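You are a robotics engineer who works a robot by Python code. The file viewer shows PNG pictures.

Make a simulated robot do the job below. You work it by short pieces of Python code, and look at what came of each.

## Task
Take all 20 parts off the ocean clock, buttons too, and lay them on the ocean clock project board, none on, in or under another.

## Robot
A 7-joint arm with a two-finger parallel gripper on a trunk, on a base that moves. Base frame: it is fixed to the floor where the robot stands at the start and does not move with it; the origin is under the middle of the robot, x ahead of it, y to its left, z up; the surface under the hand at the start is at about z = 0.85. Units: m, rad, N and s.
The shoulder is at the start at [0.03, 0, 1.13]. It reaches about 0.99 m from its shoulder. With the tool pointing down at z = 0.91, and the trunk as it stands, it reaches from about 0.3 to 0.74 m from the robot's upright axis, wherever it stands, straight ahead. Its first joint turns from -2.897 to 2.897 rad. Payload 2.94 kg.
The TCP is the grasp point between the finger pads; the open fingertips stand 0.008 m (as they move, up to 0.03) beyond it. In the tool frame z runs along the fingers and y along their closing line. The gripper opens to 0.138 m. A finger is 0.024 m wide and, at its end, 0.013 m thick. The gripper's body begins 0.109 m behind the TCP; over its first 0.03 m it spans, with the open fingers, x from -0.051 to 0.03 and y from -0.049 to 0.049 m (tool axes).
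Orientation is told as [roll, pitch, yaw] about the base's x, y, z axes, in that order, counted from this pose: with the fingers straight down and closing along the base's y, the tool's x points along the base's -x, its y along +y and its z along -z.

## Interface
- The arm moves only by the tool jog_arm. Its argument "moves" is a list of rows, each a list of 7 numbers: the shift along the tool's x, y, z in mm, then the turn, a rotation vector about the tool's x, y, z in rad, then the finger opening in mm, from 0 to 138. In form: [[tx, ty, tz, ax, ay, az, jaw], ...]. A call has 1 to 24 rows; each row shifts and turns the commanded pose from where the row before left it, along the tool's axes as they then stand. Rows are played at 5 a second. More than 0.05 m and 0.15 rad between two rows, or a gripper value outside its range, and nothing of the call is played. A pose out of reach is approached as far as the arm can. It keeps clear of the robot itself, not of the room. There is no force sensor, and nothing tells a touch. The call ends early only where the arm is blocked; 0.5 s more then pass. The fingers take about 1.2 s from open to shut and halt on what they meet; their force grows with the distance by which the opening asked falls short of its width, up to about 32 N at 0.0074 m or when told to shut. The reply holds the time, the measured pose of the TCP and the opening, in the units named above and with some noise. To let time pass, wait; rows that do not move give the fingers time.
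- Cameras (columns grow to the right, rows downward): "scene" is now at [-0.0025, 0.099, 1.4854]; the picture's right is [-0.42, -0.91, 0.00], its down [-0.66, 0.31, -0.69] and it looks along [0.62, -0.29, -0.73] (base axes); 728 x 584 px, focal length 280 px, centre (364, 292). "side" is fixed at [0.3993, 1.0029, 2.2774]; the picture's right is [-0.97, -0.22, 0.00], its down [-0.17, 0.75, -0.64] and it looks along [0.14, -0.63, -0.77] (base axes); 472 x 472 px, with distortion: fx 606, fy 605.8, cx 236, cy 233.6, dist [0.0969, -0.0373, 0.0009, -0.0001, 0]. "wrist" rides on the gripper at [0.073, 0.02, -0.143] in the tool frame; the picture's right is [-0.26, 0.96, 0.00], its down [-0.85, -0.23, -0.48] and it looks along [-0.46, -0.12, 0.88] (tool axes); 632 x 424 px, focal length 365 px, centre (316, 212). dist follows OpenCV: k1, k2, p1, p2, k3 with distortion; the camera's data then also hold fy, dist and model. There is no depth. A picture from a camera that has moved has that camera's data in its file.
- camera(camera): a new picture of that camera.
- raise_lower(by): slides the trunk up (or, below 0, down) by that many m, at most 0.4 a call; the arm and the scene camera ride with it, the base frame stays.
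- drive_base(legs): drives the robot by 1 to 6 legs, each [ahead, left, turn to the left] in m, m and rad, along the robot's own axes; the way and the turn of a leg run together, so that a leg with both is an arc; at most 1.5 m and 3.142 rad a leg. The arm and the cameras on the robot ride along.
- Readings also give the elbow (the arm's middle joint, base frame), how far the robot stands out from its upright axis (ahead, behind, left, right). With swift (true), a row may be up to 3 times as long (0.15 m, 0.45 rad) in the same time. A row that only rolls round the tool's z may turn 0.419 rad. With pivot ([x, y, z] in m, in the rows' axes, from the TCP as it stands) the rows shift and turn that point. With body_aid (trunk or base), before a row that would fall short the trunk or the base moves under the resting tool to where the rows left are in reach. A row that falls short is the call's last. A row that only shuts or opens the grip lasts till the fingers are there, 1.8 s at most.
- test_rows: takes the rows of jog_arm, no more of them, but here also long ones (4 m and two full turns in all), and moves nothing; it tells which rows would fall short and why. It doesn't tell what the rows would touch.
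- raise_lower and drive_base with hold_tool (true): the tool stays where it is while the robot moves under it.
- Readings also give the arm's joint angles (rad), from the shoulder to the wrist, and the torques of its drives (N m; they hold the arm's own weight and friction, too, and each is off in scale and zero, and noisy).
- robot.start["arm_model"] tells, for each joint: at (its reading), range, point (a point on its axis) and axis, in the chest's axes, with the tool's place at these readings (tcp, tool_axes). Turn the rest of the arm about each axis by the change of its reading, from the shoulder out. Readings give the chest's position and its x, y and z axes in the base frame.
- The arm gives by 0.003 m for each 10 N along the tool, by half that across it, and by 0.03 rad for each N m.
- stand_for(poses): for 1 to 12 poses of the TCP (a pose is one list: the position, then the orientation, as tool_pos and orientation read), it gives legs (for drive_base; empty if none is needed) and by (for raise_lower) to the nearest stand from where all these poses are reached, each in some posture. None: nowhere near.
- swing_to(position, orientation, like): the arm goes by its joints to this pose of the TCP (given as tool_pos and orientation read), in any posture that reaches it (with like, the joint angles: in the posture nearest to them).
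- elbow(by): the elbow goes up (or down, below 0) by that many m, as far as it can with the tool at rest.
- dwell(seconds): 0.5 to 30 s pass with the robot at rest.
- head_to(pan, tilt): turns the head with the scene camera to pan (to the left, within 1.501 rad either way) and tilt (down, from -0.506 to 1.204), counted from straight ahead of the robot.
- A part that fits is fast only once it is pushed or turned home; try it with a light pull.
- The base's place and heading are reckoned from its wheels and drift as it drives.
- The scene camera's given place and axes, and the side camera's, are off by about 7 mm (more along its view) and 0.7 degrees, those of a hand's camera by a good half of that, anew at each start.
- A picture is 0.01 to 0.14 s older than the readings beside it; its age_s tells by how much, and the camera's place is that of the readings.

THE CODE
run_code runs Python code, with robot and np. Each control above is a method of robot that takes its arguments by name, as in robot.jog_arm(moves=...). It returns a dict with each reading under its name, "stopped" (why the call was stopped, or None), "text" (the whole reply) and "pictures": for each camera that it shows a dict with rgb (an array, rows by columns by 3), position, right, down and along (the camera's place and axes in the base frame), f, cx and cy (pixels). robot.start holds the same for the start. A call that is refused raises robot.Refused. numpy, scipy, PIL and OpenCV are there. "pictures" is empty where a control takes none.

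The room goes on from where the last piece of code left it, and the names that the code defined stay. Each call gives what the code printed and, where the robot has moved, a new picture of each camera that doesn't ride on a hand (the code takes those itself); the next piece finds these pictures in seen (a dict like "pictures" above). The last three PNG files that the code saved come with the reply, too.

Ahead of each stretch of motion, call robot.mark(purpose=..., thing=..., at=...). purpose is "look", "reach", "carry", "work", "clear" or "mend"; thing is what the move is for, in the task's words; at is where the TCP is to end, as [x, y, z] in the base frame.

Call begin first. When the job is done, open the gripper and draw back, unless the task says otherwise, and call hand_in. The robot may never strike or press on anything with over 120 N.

Request:
begin()

```text
The code runs in /workdir/runs/start0.
clock: 0.0
tool_pos: [0.3818, -0.3099, 1.1275]
orientation: [-0.002, 0.0, -0.001]
opening: 0.1379
joint angles: [0.623, 0.257, -0.119, 1.614, 0.031, 1.272, -0.747]
joint torques: [1.38, -14.14, 0.73, -7.52, 0.11, -0.01, 0.08]
elbow: [0.1293, -0.0758, 1.4698]
trunk travel left (down, up): [-0.35, 0.104]
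robot x, y, heading: [-0.0046, 0.0004, 0.001]
stands out: [0.433, 0.283, 0.283, 0.402]
chest position: [0.0002, -0.0003, 1.1294]
chest axes: [[1.0, 0.0, 0.0], [0.0, 1.0, 0.0], [0.0, 0.0, 1.0]]
head pan, tilt: [-0.435, 0.817]
at 0 s; pictures: scene, side
```

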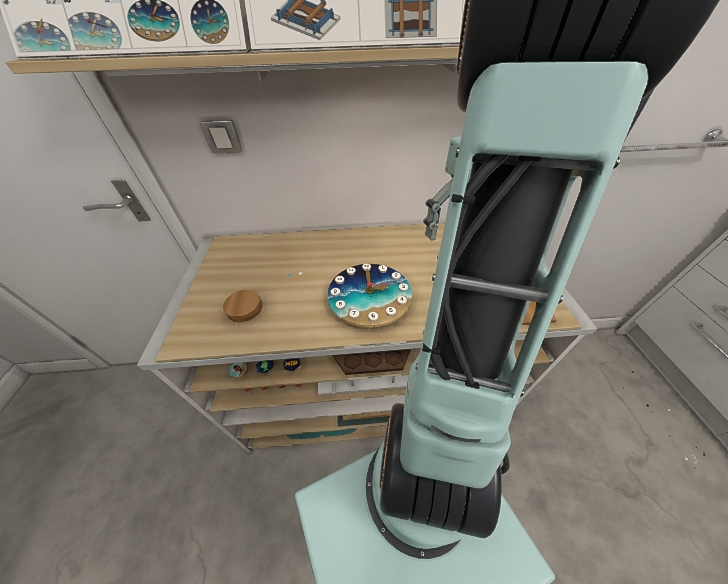

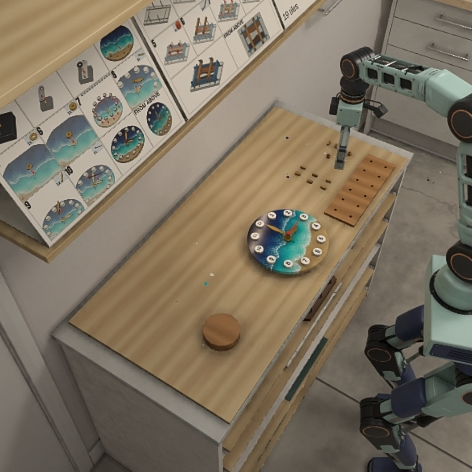

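```python
from PIL import Image
import cv2, os
print(robot.start.keys())
print(robot.start['arm_model'])
def save(img,name,scale=1,crop=None):
    a=img if crop is None else img[crop[1]:crop[3],crop[0]:crop[2]]
    if scale!=1: a=cv2.resize(a,None,fx=scale,fy=scale,interpolation=cv2.INTER_CUBIC)
    Image.fromarray(a).save(name)
sc=robot.camera(camera='scene'); sd=robot.camera(camera='side'); wr=robot.camera(camera='wrist')
print(wr['text'])
S=sc['pictures']['scene']; D=sd['pictures']['side']; W=wr['pictures']['wrist']
for P in (S,D,W): print({k:v for k,v in P.items() if k!='rgb'})
save(W['rgb'],'w.png',2)
save(D['rgb'],'d.png',5,(180,110,420,360))
save(D['rgb'],'d2.png',5,(0,0,300,260))
print(os.getcwd())
```

```text
dict_keys(['stopped', 'text', 'clock', 'tool_pos', 'orientation', 'opening', 'joint angles', 'joint torques', 'elbow', 'trunk travel left (down, up)', 'robot x, y, heading', 'stands out', 'chest position', 'chest axes', 'head pan, tilt', 'pictures', 'arm_model'])
{'at': [0.62273, 0.25604, -0.11833, 1.61408, 0.03124, 1.27322, -0.74613], 'range': [[-2.86234, 2.86234], [-1.46608, 2.05949], [-2.56563, 2.56563], [0.03491, 2.56563], [-2.86234, 2.86234], [-2.00713, 2.00713], [-3.00197, 3.00197]], 'point': [[0.03, 0.0, -0.14], [0.03, 0.0, 0.0], [0.0522, -0.016, 0.1045], [0.1284, -0.0756, 0.3397], [0.2151, -0.1543, 0.3395], [0.3822, -0.3088, 0.2697], [0.3822, -0.3088, 0.1997]], 'axis': [[0.0, 0.0, -1.0], [0.5832, 0.8123, 0.0], [0.2058, -0.1477, 0.9674], [0.6718, 0.7401, -0.0299], [0.702, -0.6491, -0.2932], [0.6789, 0.7343, -0.0001], [-0.0001, -0.0001, -1.0]], 'slides': [False, False, False, False, False, False, False], 'tcp': [0.3822, -0.3088, -0.0023], 'tool_axes': [[-1.0, 0.0001, 0.0001], [0.0001, 1.0, -0.0001], [-0.0001, -0.0001, -1.0]]}
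taken
{'position': array([-0.0025,  0.099 ,  1.4854]), 'right': array([-0.421 , -0.9071,  0.    ]), 'down': array([-0.6608,  0.3067, -0.6851]), 'along': array([ 0.6214, -0.2884, -0.7285]), 'f': 280.3, 'cx': 364.0, 'cy': 292.0, 'age_s': 0.033}
{'position': array([0.3993, 1.0029, 2.2774]), 'right': array([-0.9747, -0.2234,  0.    ]), 'down': array([-0.1713,  0.7472, -0.6421]), 'along': array([ 0.1435, -0.6259, -0.7666]), 'f': 606.0, 'cx': 236.0, 'cy': 233.6, 'fy': 605.8, 'dist': array([ 0.0969, -0.0373,  0.0009, -0.0001,  0.    ]), 'model': 'radial', 'age_s': 0.02}
{'position': array([ 0.3081, -0.288 ,  1.2703]), 'right': array([ 2.621e-01,  9.650e-01, -8.000e-04]), 'down': array([ 0.8489, -0.2302,  0.4758]), 'along': array([ 0.4589, -0.1254, -0.8796]), 'f': 364.9, 'cx': 316.0, 'cy': 212.0, 'age_s': 0.019}
/workdir/runs/start0
at 0 s; pictures: w.png, d.png, d2.png
```

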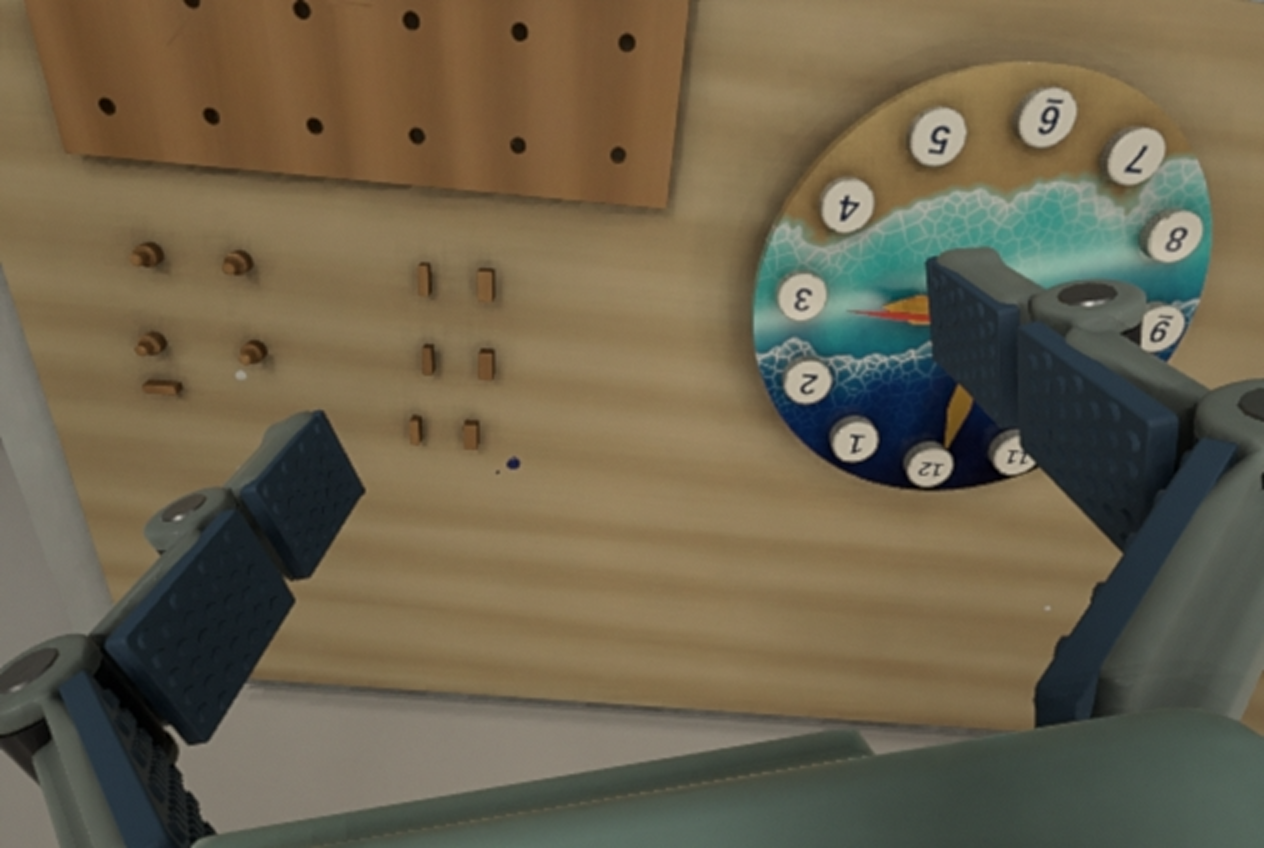

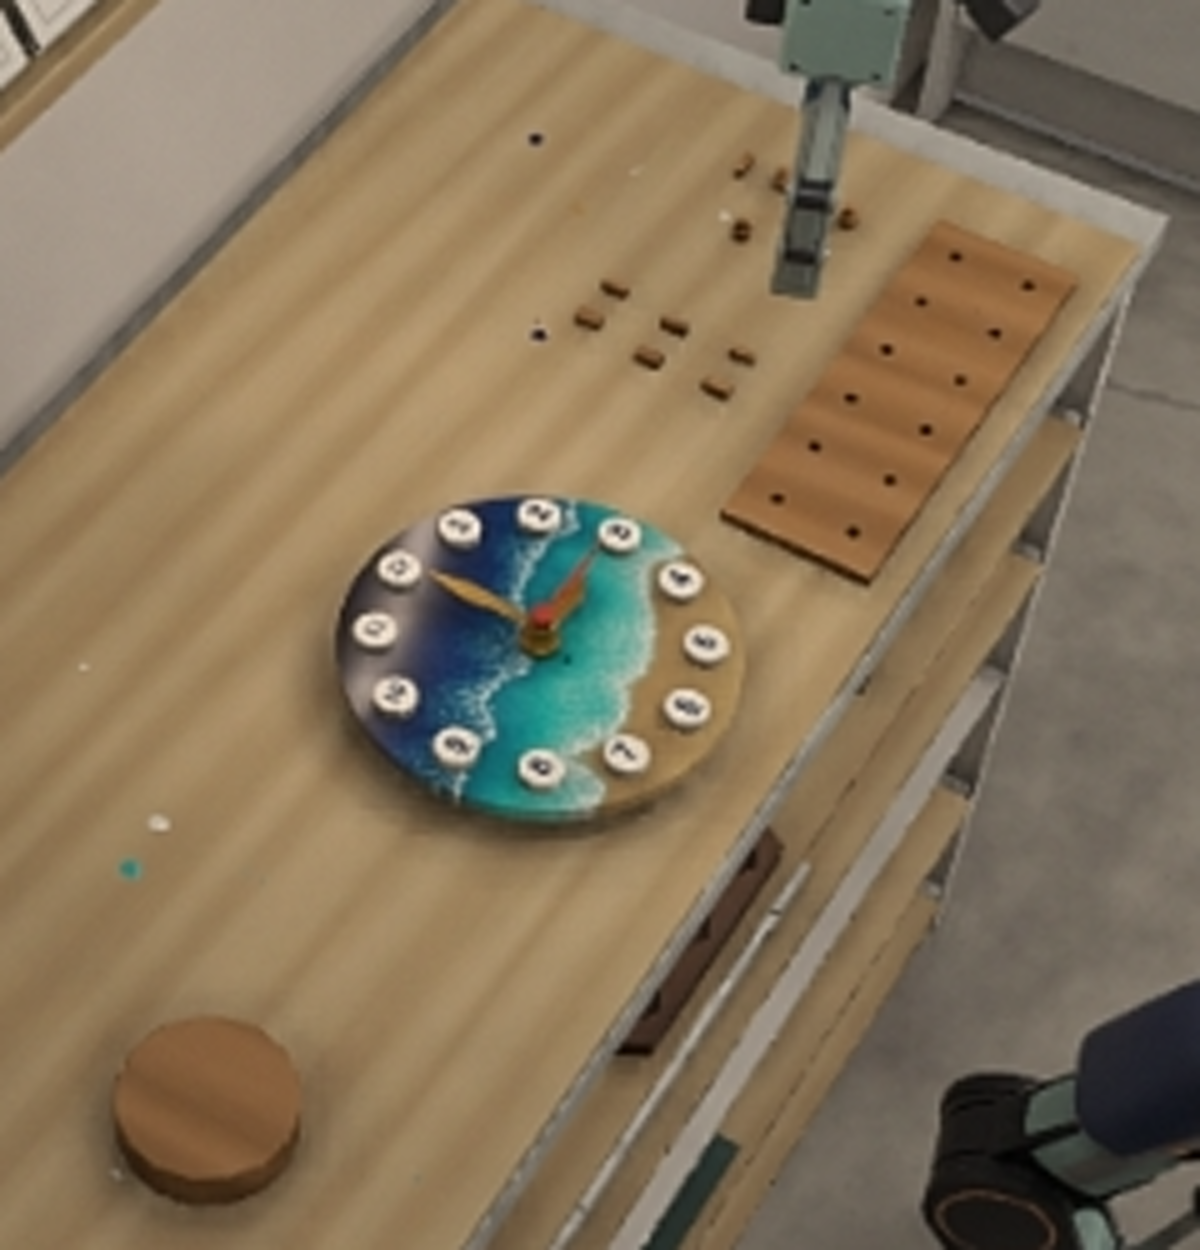

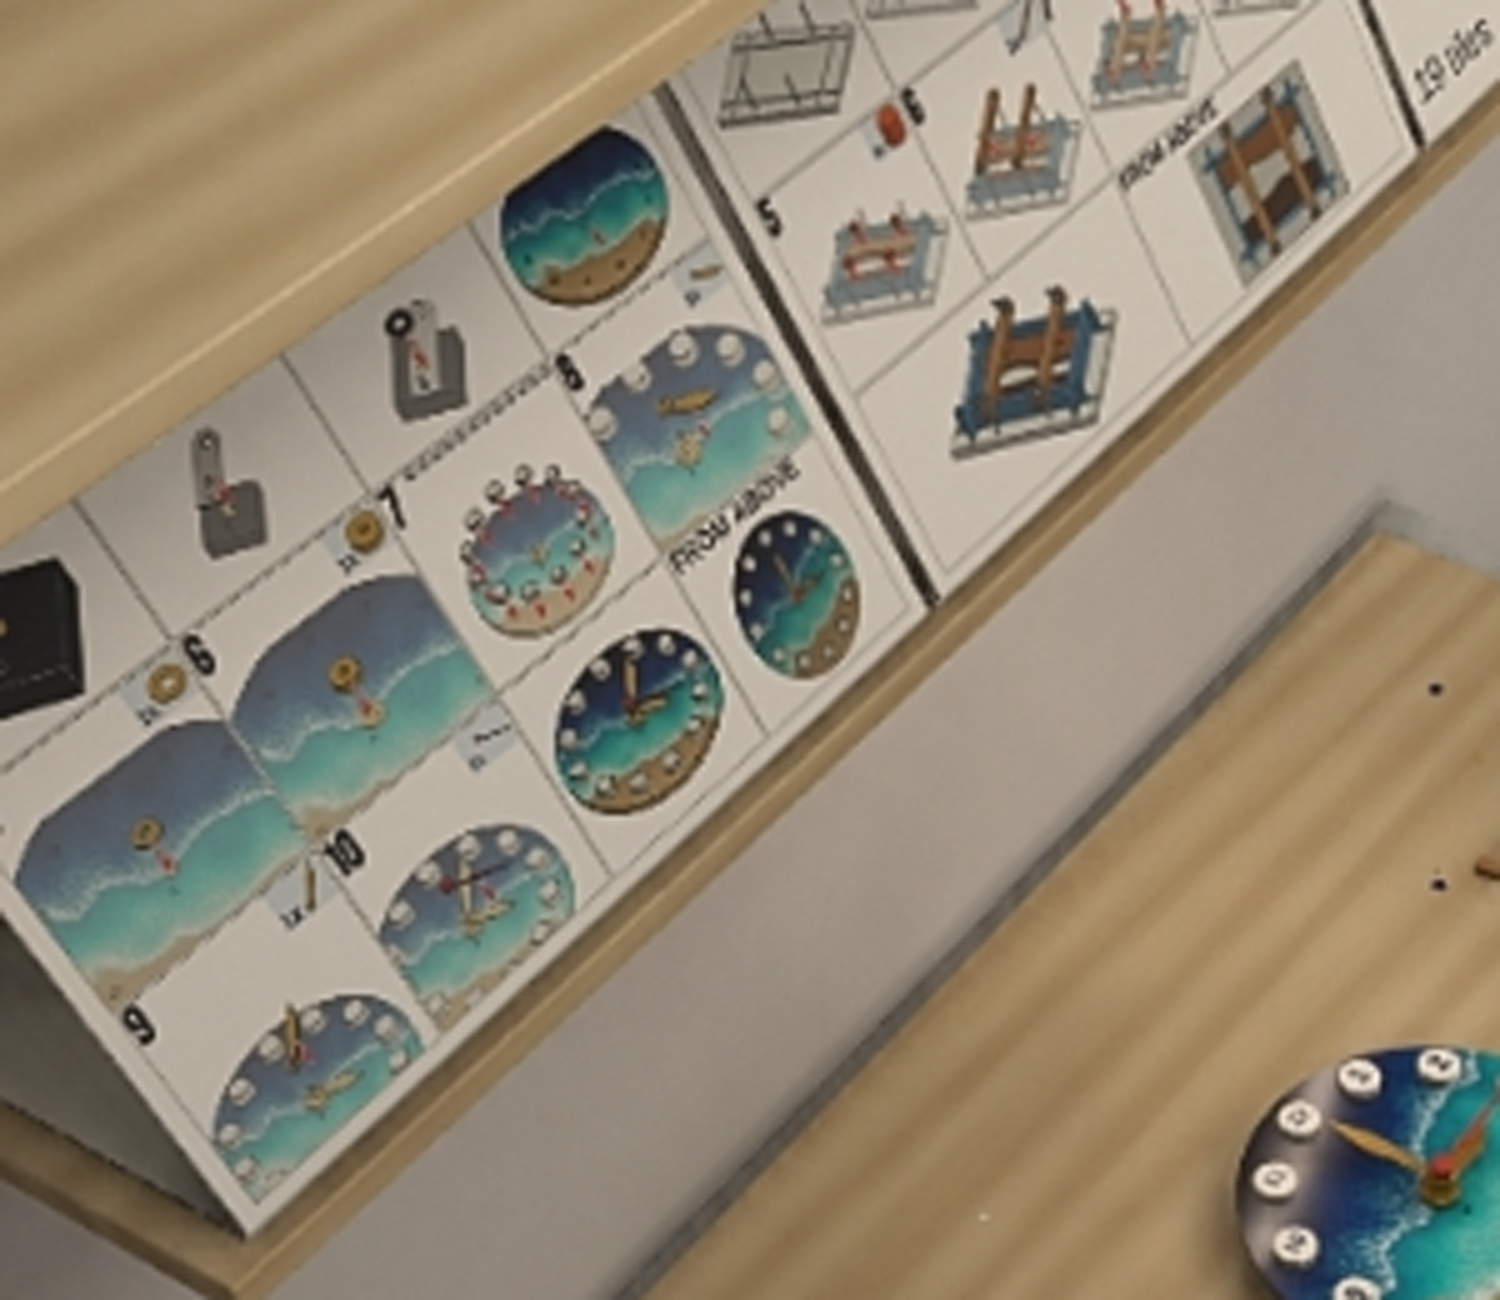

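```python
S0=S; D0=D; W0=W
robot.mark(purpose='look',thing='ocean clock instruction sheet',at=[0.3818,-0.3099,1.1275])
r=robot.head_to(pan=0.15,tilt=0.35)
print(r['text'])
S1=r['pictures']['scene'] if 'scene' in r['pictures'] else robot.camera(camera='scene')['pictures']['scene']
save(S1['rgb'],'s1.png',2)
```

```text
clock: 1.4
tool_pos: [0.3817, -0.3099, 1.1275]
orientation: [-0.002, 0.0, -0.001]
opening: 0.1379
joint angles: [0.623, 0.257, -0.119, 1.614, 0.031, 1.274, -0.745]
joint torques: [1.26, -14.19, 0.97, -7.63, 0.1, 0.03, 0.1]
elbow: [0.1293, -0.0758, 1.4698]
trunk travel left (down, up): [-0.35, 0.104]
robot x, y, heading: [-0.0046, 0.0004, 0.001]
stands out: [0.433, 0.283, 0.283, 0.402]
chest position: [0.0002, -0.0003, 1.1294]
chest axes: [[1.0, 0.0, 0.0], [0.0, 1.0, 0.0], [0.0, 0.0, 1.0]]
head pan, tilt: [0.15, 0.351]
at 1 s; pictures: scene, side, s1.png
```

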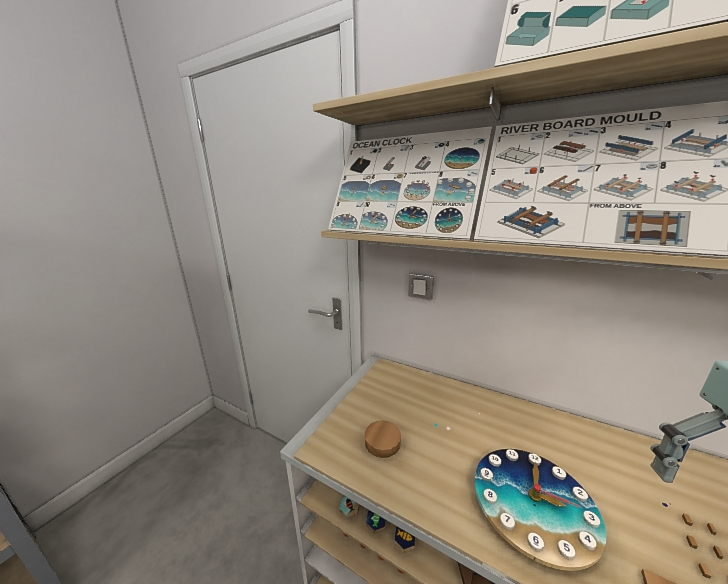

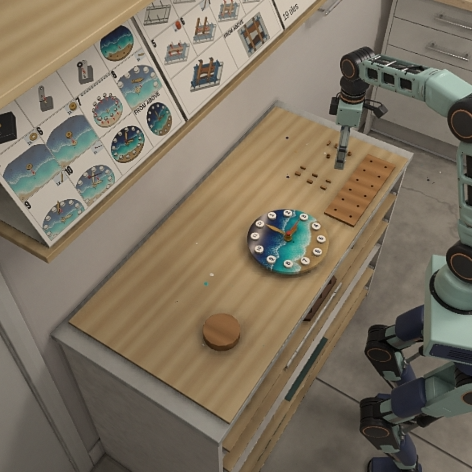

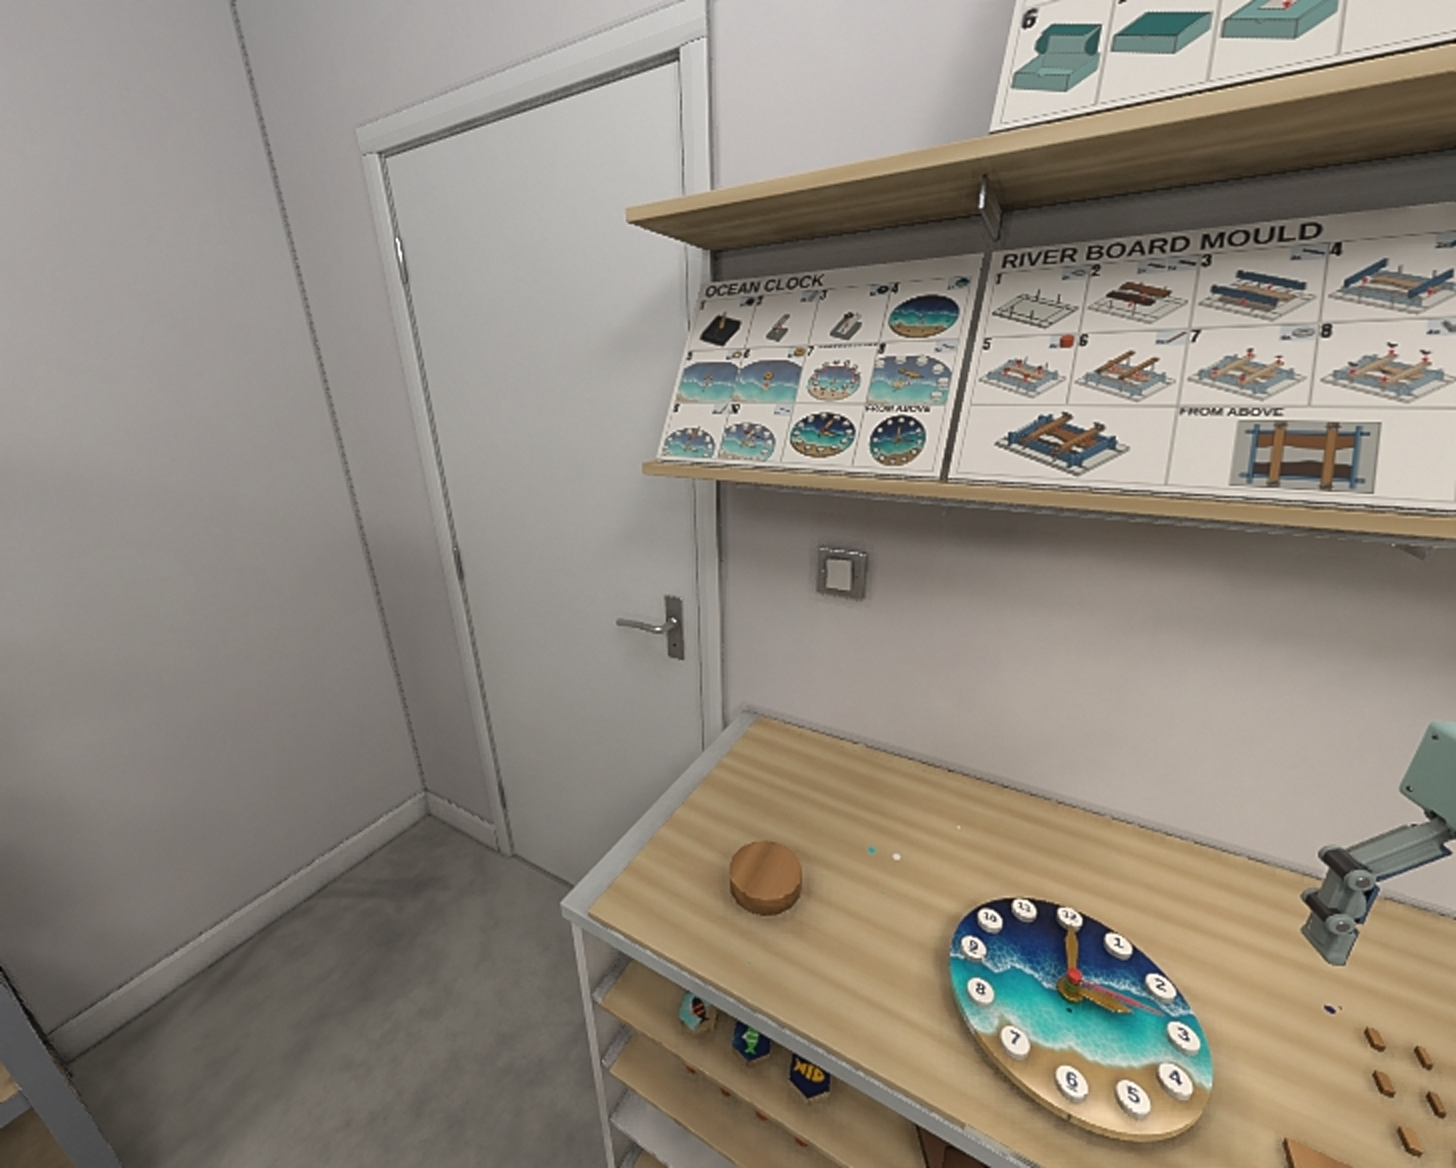

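```python
def avgcam(name,n=6):
    ps=[robot.camera(camera=name)['pictures'][name] for _ in range(n)]
    P=dict(ps[-1]); P['rgb']=np.mean([p['rgb'].astype(np.float32) for p in ps],0).round().astype(np.uint8)
    return P
S1=avgcam('scene'); D1=avgcam('side'); W1=avgcam('wrist')
save(S1['rgb'],'s1.png',9,(325,125,495,245))
save(S0['rgb'],'s0.png',6,(0,0,250,60))
save(S1['rgb'],'s2.png',9,(465,440,620,580))
```

```text
at 1 s; pictures: s1.png, s0.png, s2.png
```

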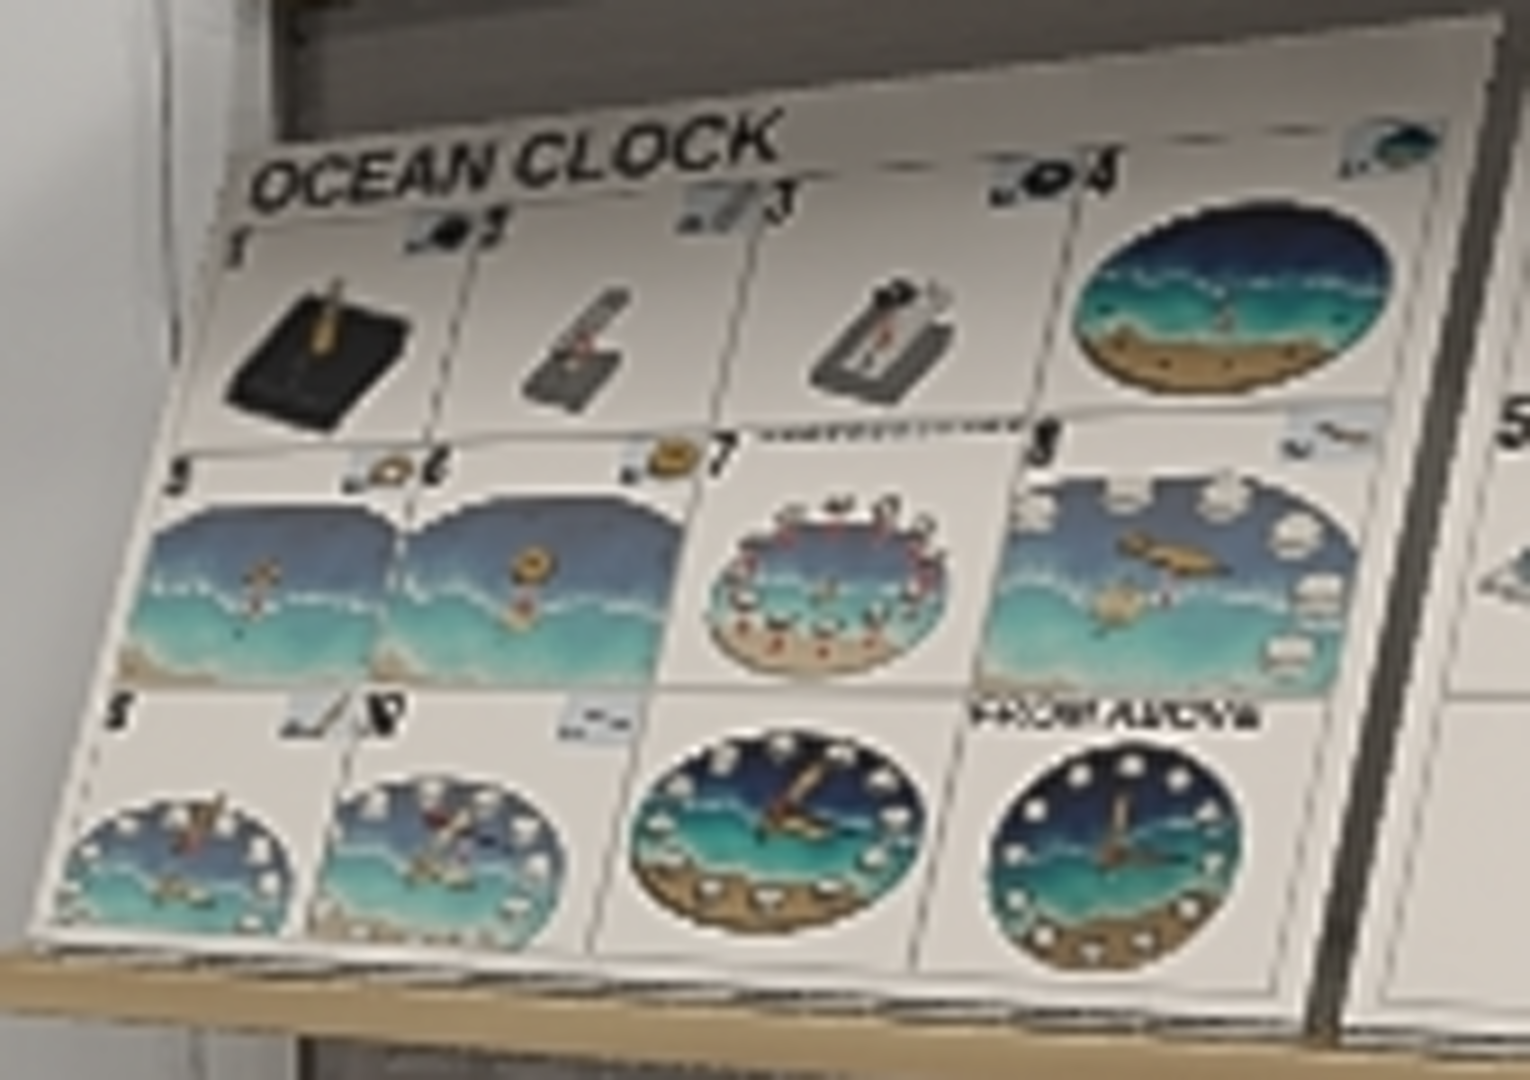

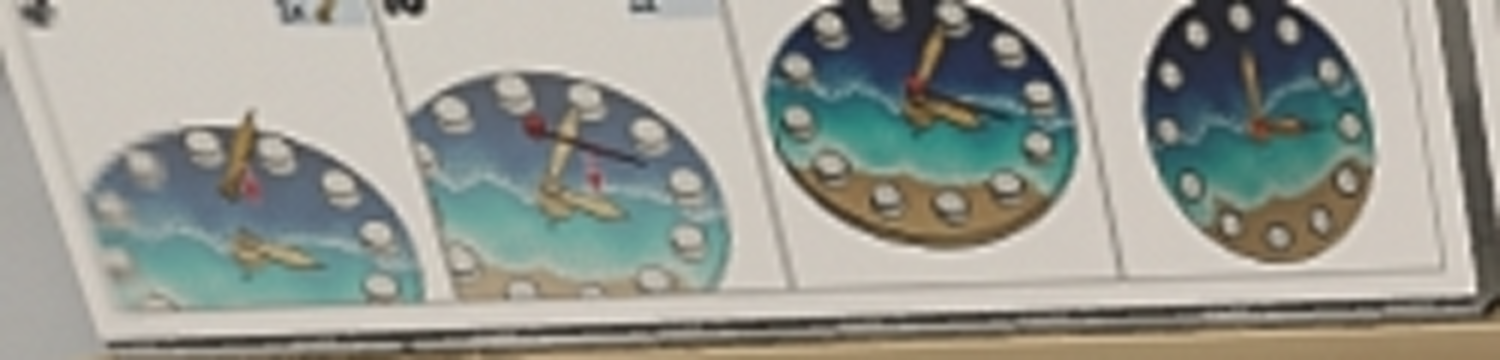

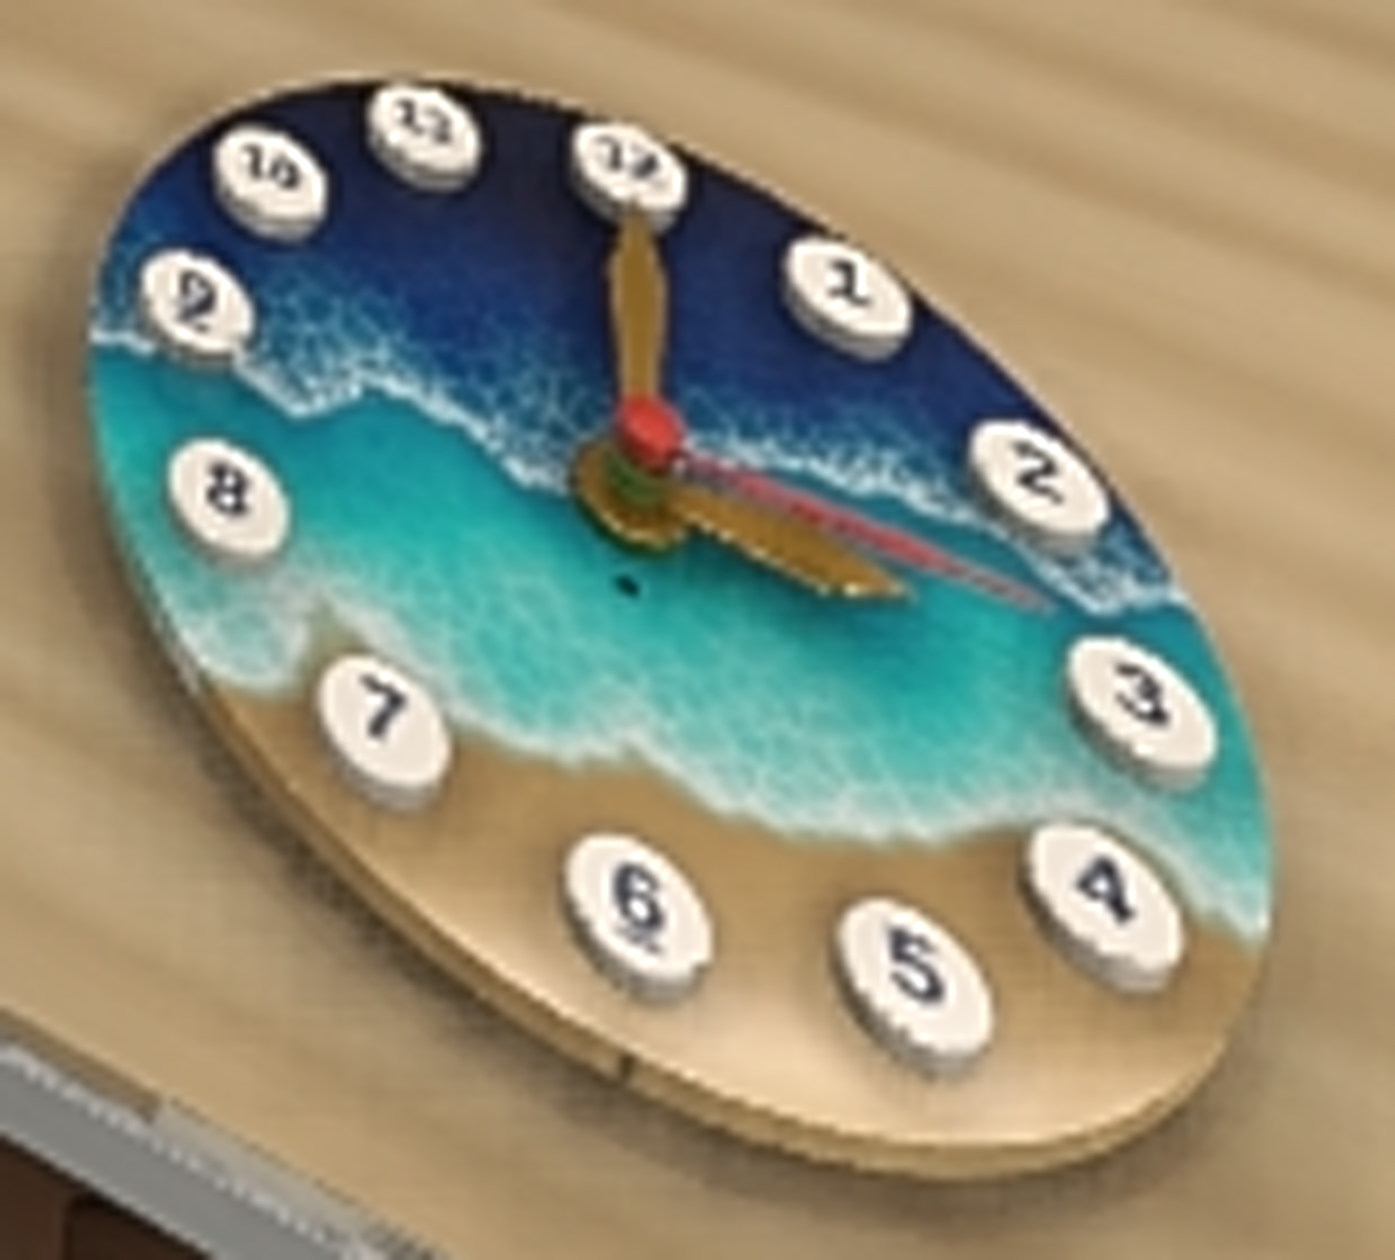

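```python
from scipy.spatial.transform import Rotation as Rot
from scipy import ndimage, optimize
np.set_printoptions(precision=4,suppress=True,linewidth=150)
def camR(P):
    R=np.array([P['right'],P['down'],P['along']],float)
    u,_,vt=np.linalg.svd(R); return u@vt
def proj(P,X):
    X=np.atleast_2d(np.array(X,float)); c=(X-P['position'])@camR(P).T
    x=c[:,0]/c[:,2]; y=c[:,1]/c[:,2]
    if 'dist' in P:
        k1,k2,p1,p2,k3=P['dist']; r2=x*x+y*y; f=1+k1*r2+k2*r2*r2+k3*r2**3
        x,y=x*f+2*p1*x*y+p2*(r2+2*x*x), y*f+p1*(r2+2*y*y)+2*p2*x*y
    return np.stack([P['f']*x+P['cx'],P.get('fy',P['f'])*y+P['cy']],1)
def ray(P,uv):
    uv=np.atleast_2d(np.array(uv,float))
    if 'dist' in P:
        K=np.array([[P['f'],0,P['cx']],[0,P['fy'],P['cy']],[0,0,1]])
        n=cv2.undistortPoints(uv.reshape(-1,1,2),K,np.array(P['dist'])).reshape(-1,2)
    else: n=(uv-[P['cx'],P['cy']])/P['f']
    d=np.c_[n,np.ones(len(n))]@camR(P)
    return d/np.linalg.norm(d,axis=1)[:,None]
def onz(P,uv,z):
    d=ray(P,uv); t=(z-P['position'][2])/d[:,2]
    return P['position']+d*t[:,None]
def tri(obs):
    A=np.zeros((3,3)); b=np.zeros(3)
    for P,uv in obs:
        d=ray(P,uv)[0]; M=np.eye(3)-np.outer(d,d); A+=M; b+=M@P['position']
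    X=np.linalg.solve(A,b)
    return X,[ (proj(P,X)[0]-uv).round(1) for P,uv in obs]
def ortho(P,z,x0,x1,y0,y1,res=0.0005):
    # picture: up=+x, left=+y
    xs=np.arange(x1,x0,-res); ys=np.arange(y1,y0,-res)
    Y,X=np.meshgrid(ys,xs)
    uv=proj(P,np.c_[X.ravel(),Y.ravel(),np.full(X.size,z)]).astype(np.float32)-0.5
    return cv2.remap(P['rgb'],uv[:,0].reshape(X.shape),uv[:,1].reshape(X.shape),cv2.INTER_CUBIC)
# rough points (continuous px coords)
sb={12:(630,168),1:(848,288),2:(1040,478),3:(1141,702),4:(1106,897),5:(915,975),6:(638,908),7:(385,722),8:(228,497),9:(197,300),10:(270,173),11:(424,127)}
db={12:(398,566),1:(459,525),2:(538,515),3:(619,533),4:(681,579),5:(706,643),6:(687,707),7:(627,753),8:(541,768),9:(456,746),10:(394,693),11:(374,629)}
wb={12:(929,467),1:(854,441),2:(808,382),3:(802,297),4:(847,206),5:(938,137),6:(1048,117),7:(1136,156),8:(1174,237)}
B0={}
for k in range(1,13):
    obs=[(S1,np.array(sb[k])/9+[465,440]),(D1,np.array(db[k])/5+[180,110])]
    if k in wb: obs.append((W1,np.array(wb[k])/2))
    X,e=tri(obs); B0[k]=X; print(k,X,e)
Image.fromarray(ortho(D1,0.85,0.25,0.85,-0.65,0.65,0.001)).save('o1.png')
Image.fromarray(ortho(W1,0.85,0.25,0.85,-0.65,0.15,0.0006)).save('o2.png')
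Image.fromarray(ortho(S1,0.85,0.25,0.85,-0.65,0.65,0.001)).save('o3.png')
```

```text
1 [ 0.5589 -0.2244  0.898 ] [array([-5.3,  1.1]), array([ 3.1, -0.6]), array([-4. ,  9.3])]
2 [ 0.5128 -0.245   0.8982] [array([-6.5,  0.8]), array([ 3.4, -1.1]), array([-4.2,  9.5])]
3 [ 0.4616 -0.24    0.8996] [array([-6.5,  0.4]), array([ 3.6, -1. ]), array([-3.8, 10.2])]
4 [ 0.4195 -0.2107  0.901 ] [array([-6.4, -0.3]), array([ 3.8, -1. ]), array([-3.8, 10.5])]
5 [ 0.3985 -0.1646  0.9013] [array([-5.8, -0.4]), array([ 3.8, -1.1]), array([-4. , 11.1])]
6 [ 0.403  -0.114   0.9011] [array([-5. , -0.4]), array([ 3.7, -1. ]), array([-4.7, 11.2])]
7 [ 0.4322 -0.073   0.9007] [array([-4.5,  0.1]), array([ 3.5, -0.9]), array([-5.1, 10.8])]
8 [ 0.4788 -0.0516  0.8996] [array([-4.1,  0.5]), array([ 3.3, -0.8]), array([-5., 10.])]
9 [ 0.5411 -0.0674  0.8852] [array([-1.3,  1.3]), array([-0.4, -1.5])]
10 [ 0.5837 -0.0975  0.8855] [array([-1.2,  1.1]), array([-0.3, -1.4])]
11 [ 0.6054 -0.1446  0.8849] [array([-1.5,  1.3]), array([-0.3, -1.7])]
12 [ 0.5887 -0.183   0.8979] [array([-4.8,  0.9]), array([ 3.1, -0.5]), array([-4.3,  8.9])]
at 1 s; pictures: o1.png, o2.png, o3.png
```

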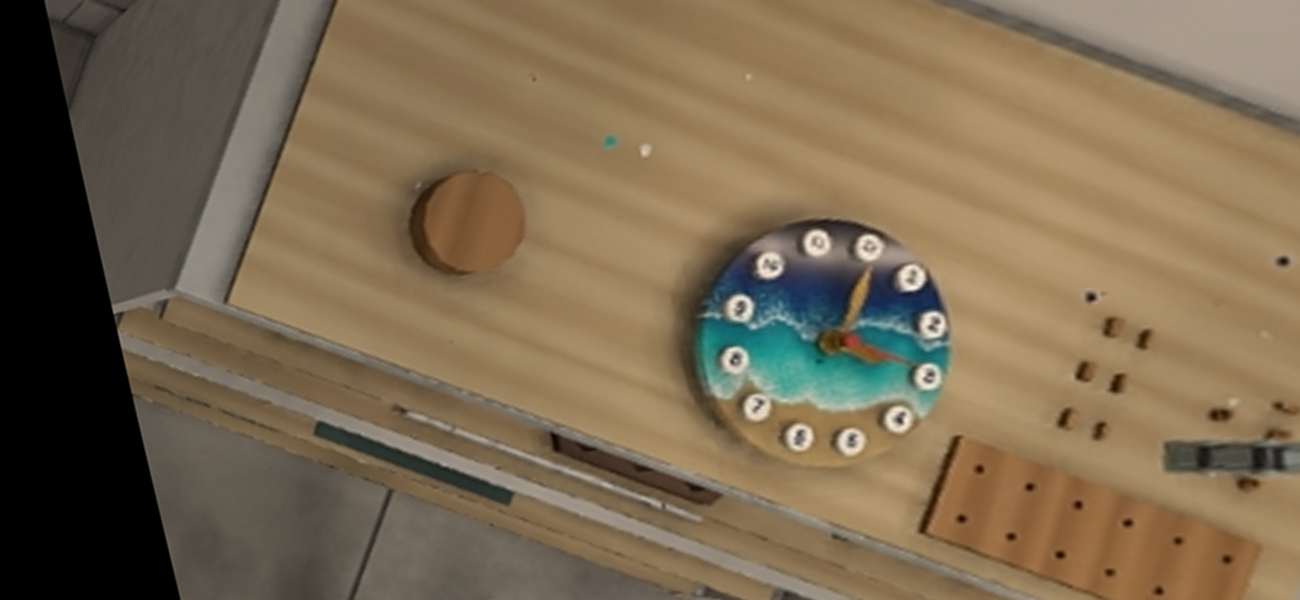

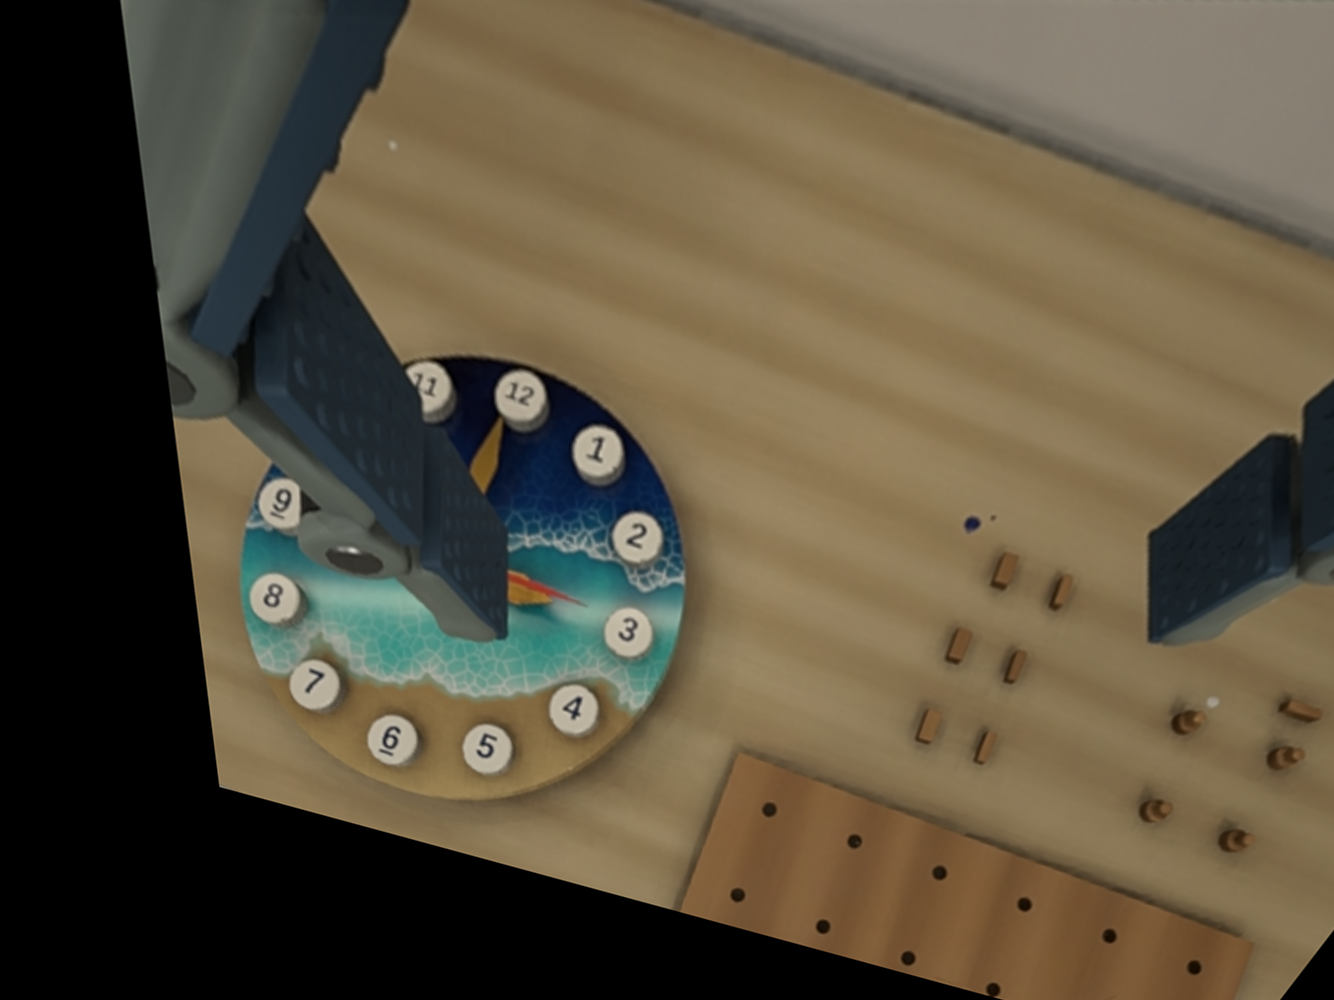

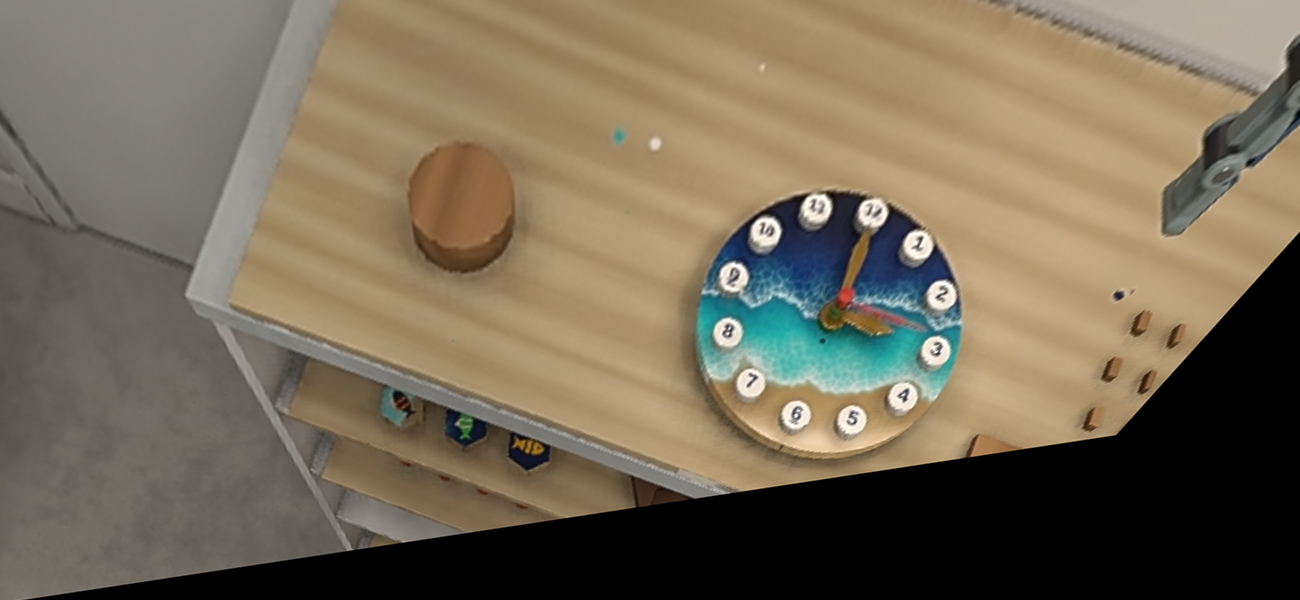

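```python
R0=np.diag([-1.,1,-1])
def rpy2R(o): return Rot.from_euler('xyz',o).as_matrix()@R0
def R2rpy(R): return Rot.from_matrix(R@R0.T).as_euler('xyz')
def Ryaw(y): return rpy2R([0,0,y])
rs=[robot.camera(camera='wrist') for _ in range(8)]
print(rs[0].keys())
for r in rs:
    P=r['pictures']['wrist']; print(P['position'],P['right'],P['down'],P['along'], r.get('tool_pos'))
r=robot.test_rows(moves=[[0,0,10,0,0,0,138]]); print(r)
print(repr(rs[0]['pictures']['wrist']['position'].tolist()))
save(W1['rgb'],'w.png',4,(100,170,260,330))
save(W1['rgb'],'w2.png',4,(440,100,632,300))
```

```text
dict_keys(['stopped', 'text', 'taken', 'pictures'])
[ 0.3081 -0.288   1.2703] [ 0.2621  0.965  -0.0008] [ 0.8489 -0.2302  0.4757] [ 0.4588 -0.1254 -0.8797] None
[ 0.3081 -0.288   1.2703] [ 0.2621  0.965  -0.0008] [ 0.8489 -0.2302  0.4757] [ 0.4588 -0.1254 -0.8797] None
[ 0.3081 -0.288   1.2703] [ 0.2621  0.965  -0.0008] [ 0.8489 -0.2302  0.4757] [ 0.4588 -0.1254 -0.8797] None
[ 0.3081 -0.288   1.2703] [ 0.2621  0.965  -0.0008] [ 0.8489 -0.2302  0.4757] [ 0.4588 -0.1254 -0.8797] None
[ 0.3081 -0.288   1.2703] [ 0.2621  0.965  -0.0008] [ 0.8489 -0.2302  0.4757] [ 0.4588 -0.1254 -0.8797] None
[ 0.3081 -0.288   1.2703] [ 0.2621  0.965  -0.0008] [ 0.8489 -0.2302  0.4757] [ 0.4588 -0.1254 -0.8797] None
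[ 0.3081 -0.288   1.2703] [ 0.2621  0.965  -0.0008] [ 0.8489 -0.2302  0.4757] [ 0.4588 -0.1254 -0.8797] None
[ 0.3081 -0.288   1.2703] [ 0.2621  0.965  -0.0008] [ 0.8489 -0.2302  0.4757] [ 0.4588 -0.1254 -0.8797] None
{'stopped': None, 'text': 'every row is in reach', 'every row is in reach': '', 'pictures': {}}
[0.3081, -0.288, 1.2703]
at 1 s; pictures: scene, side, w.png, w2.png
```

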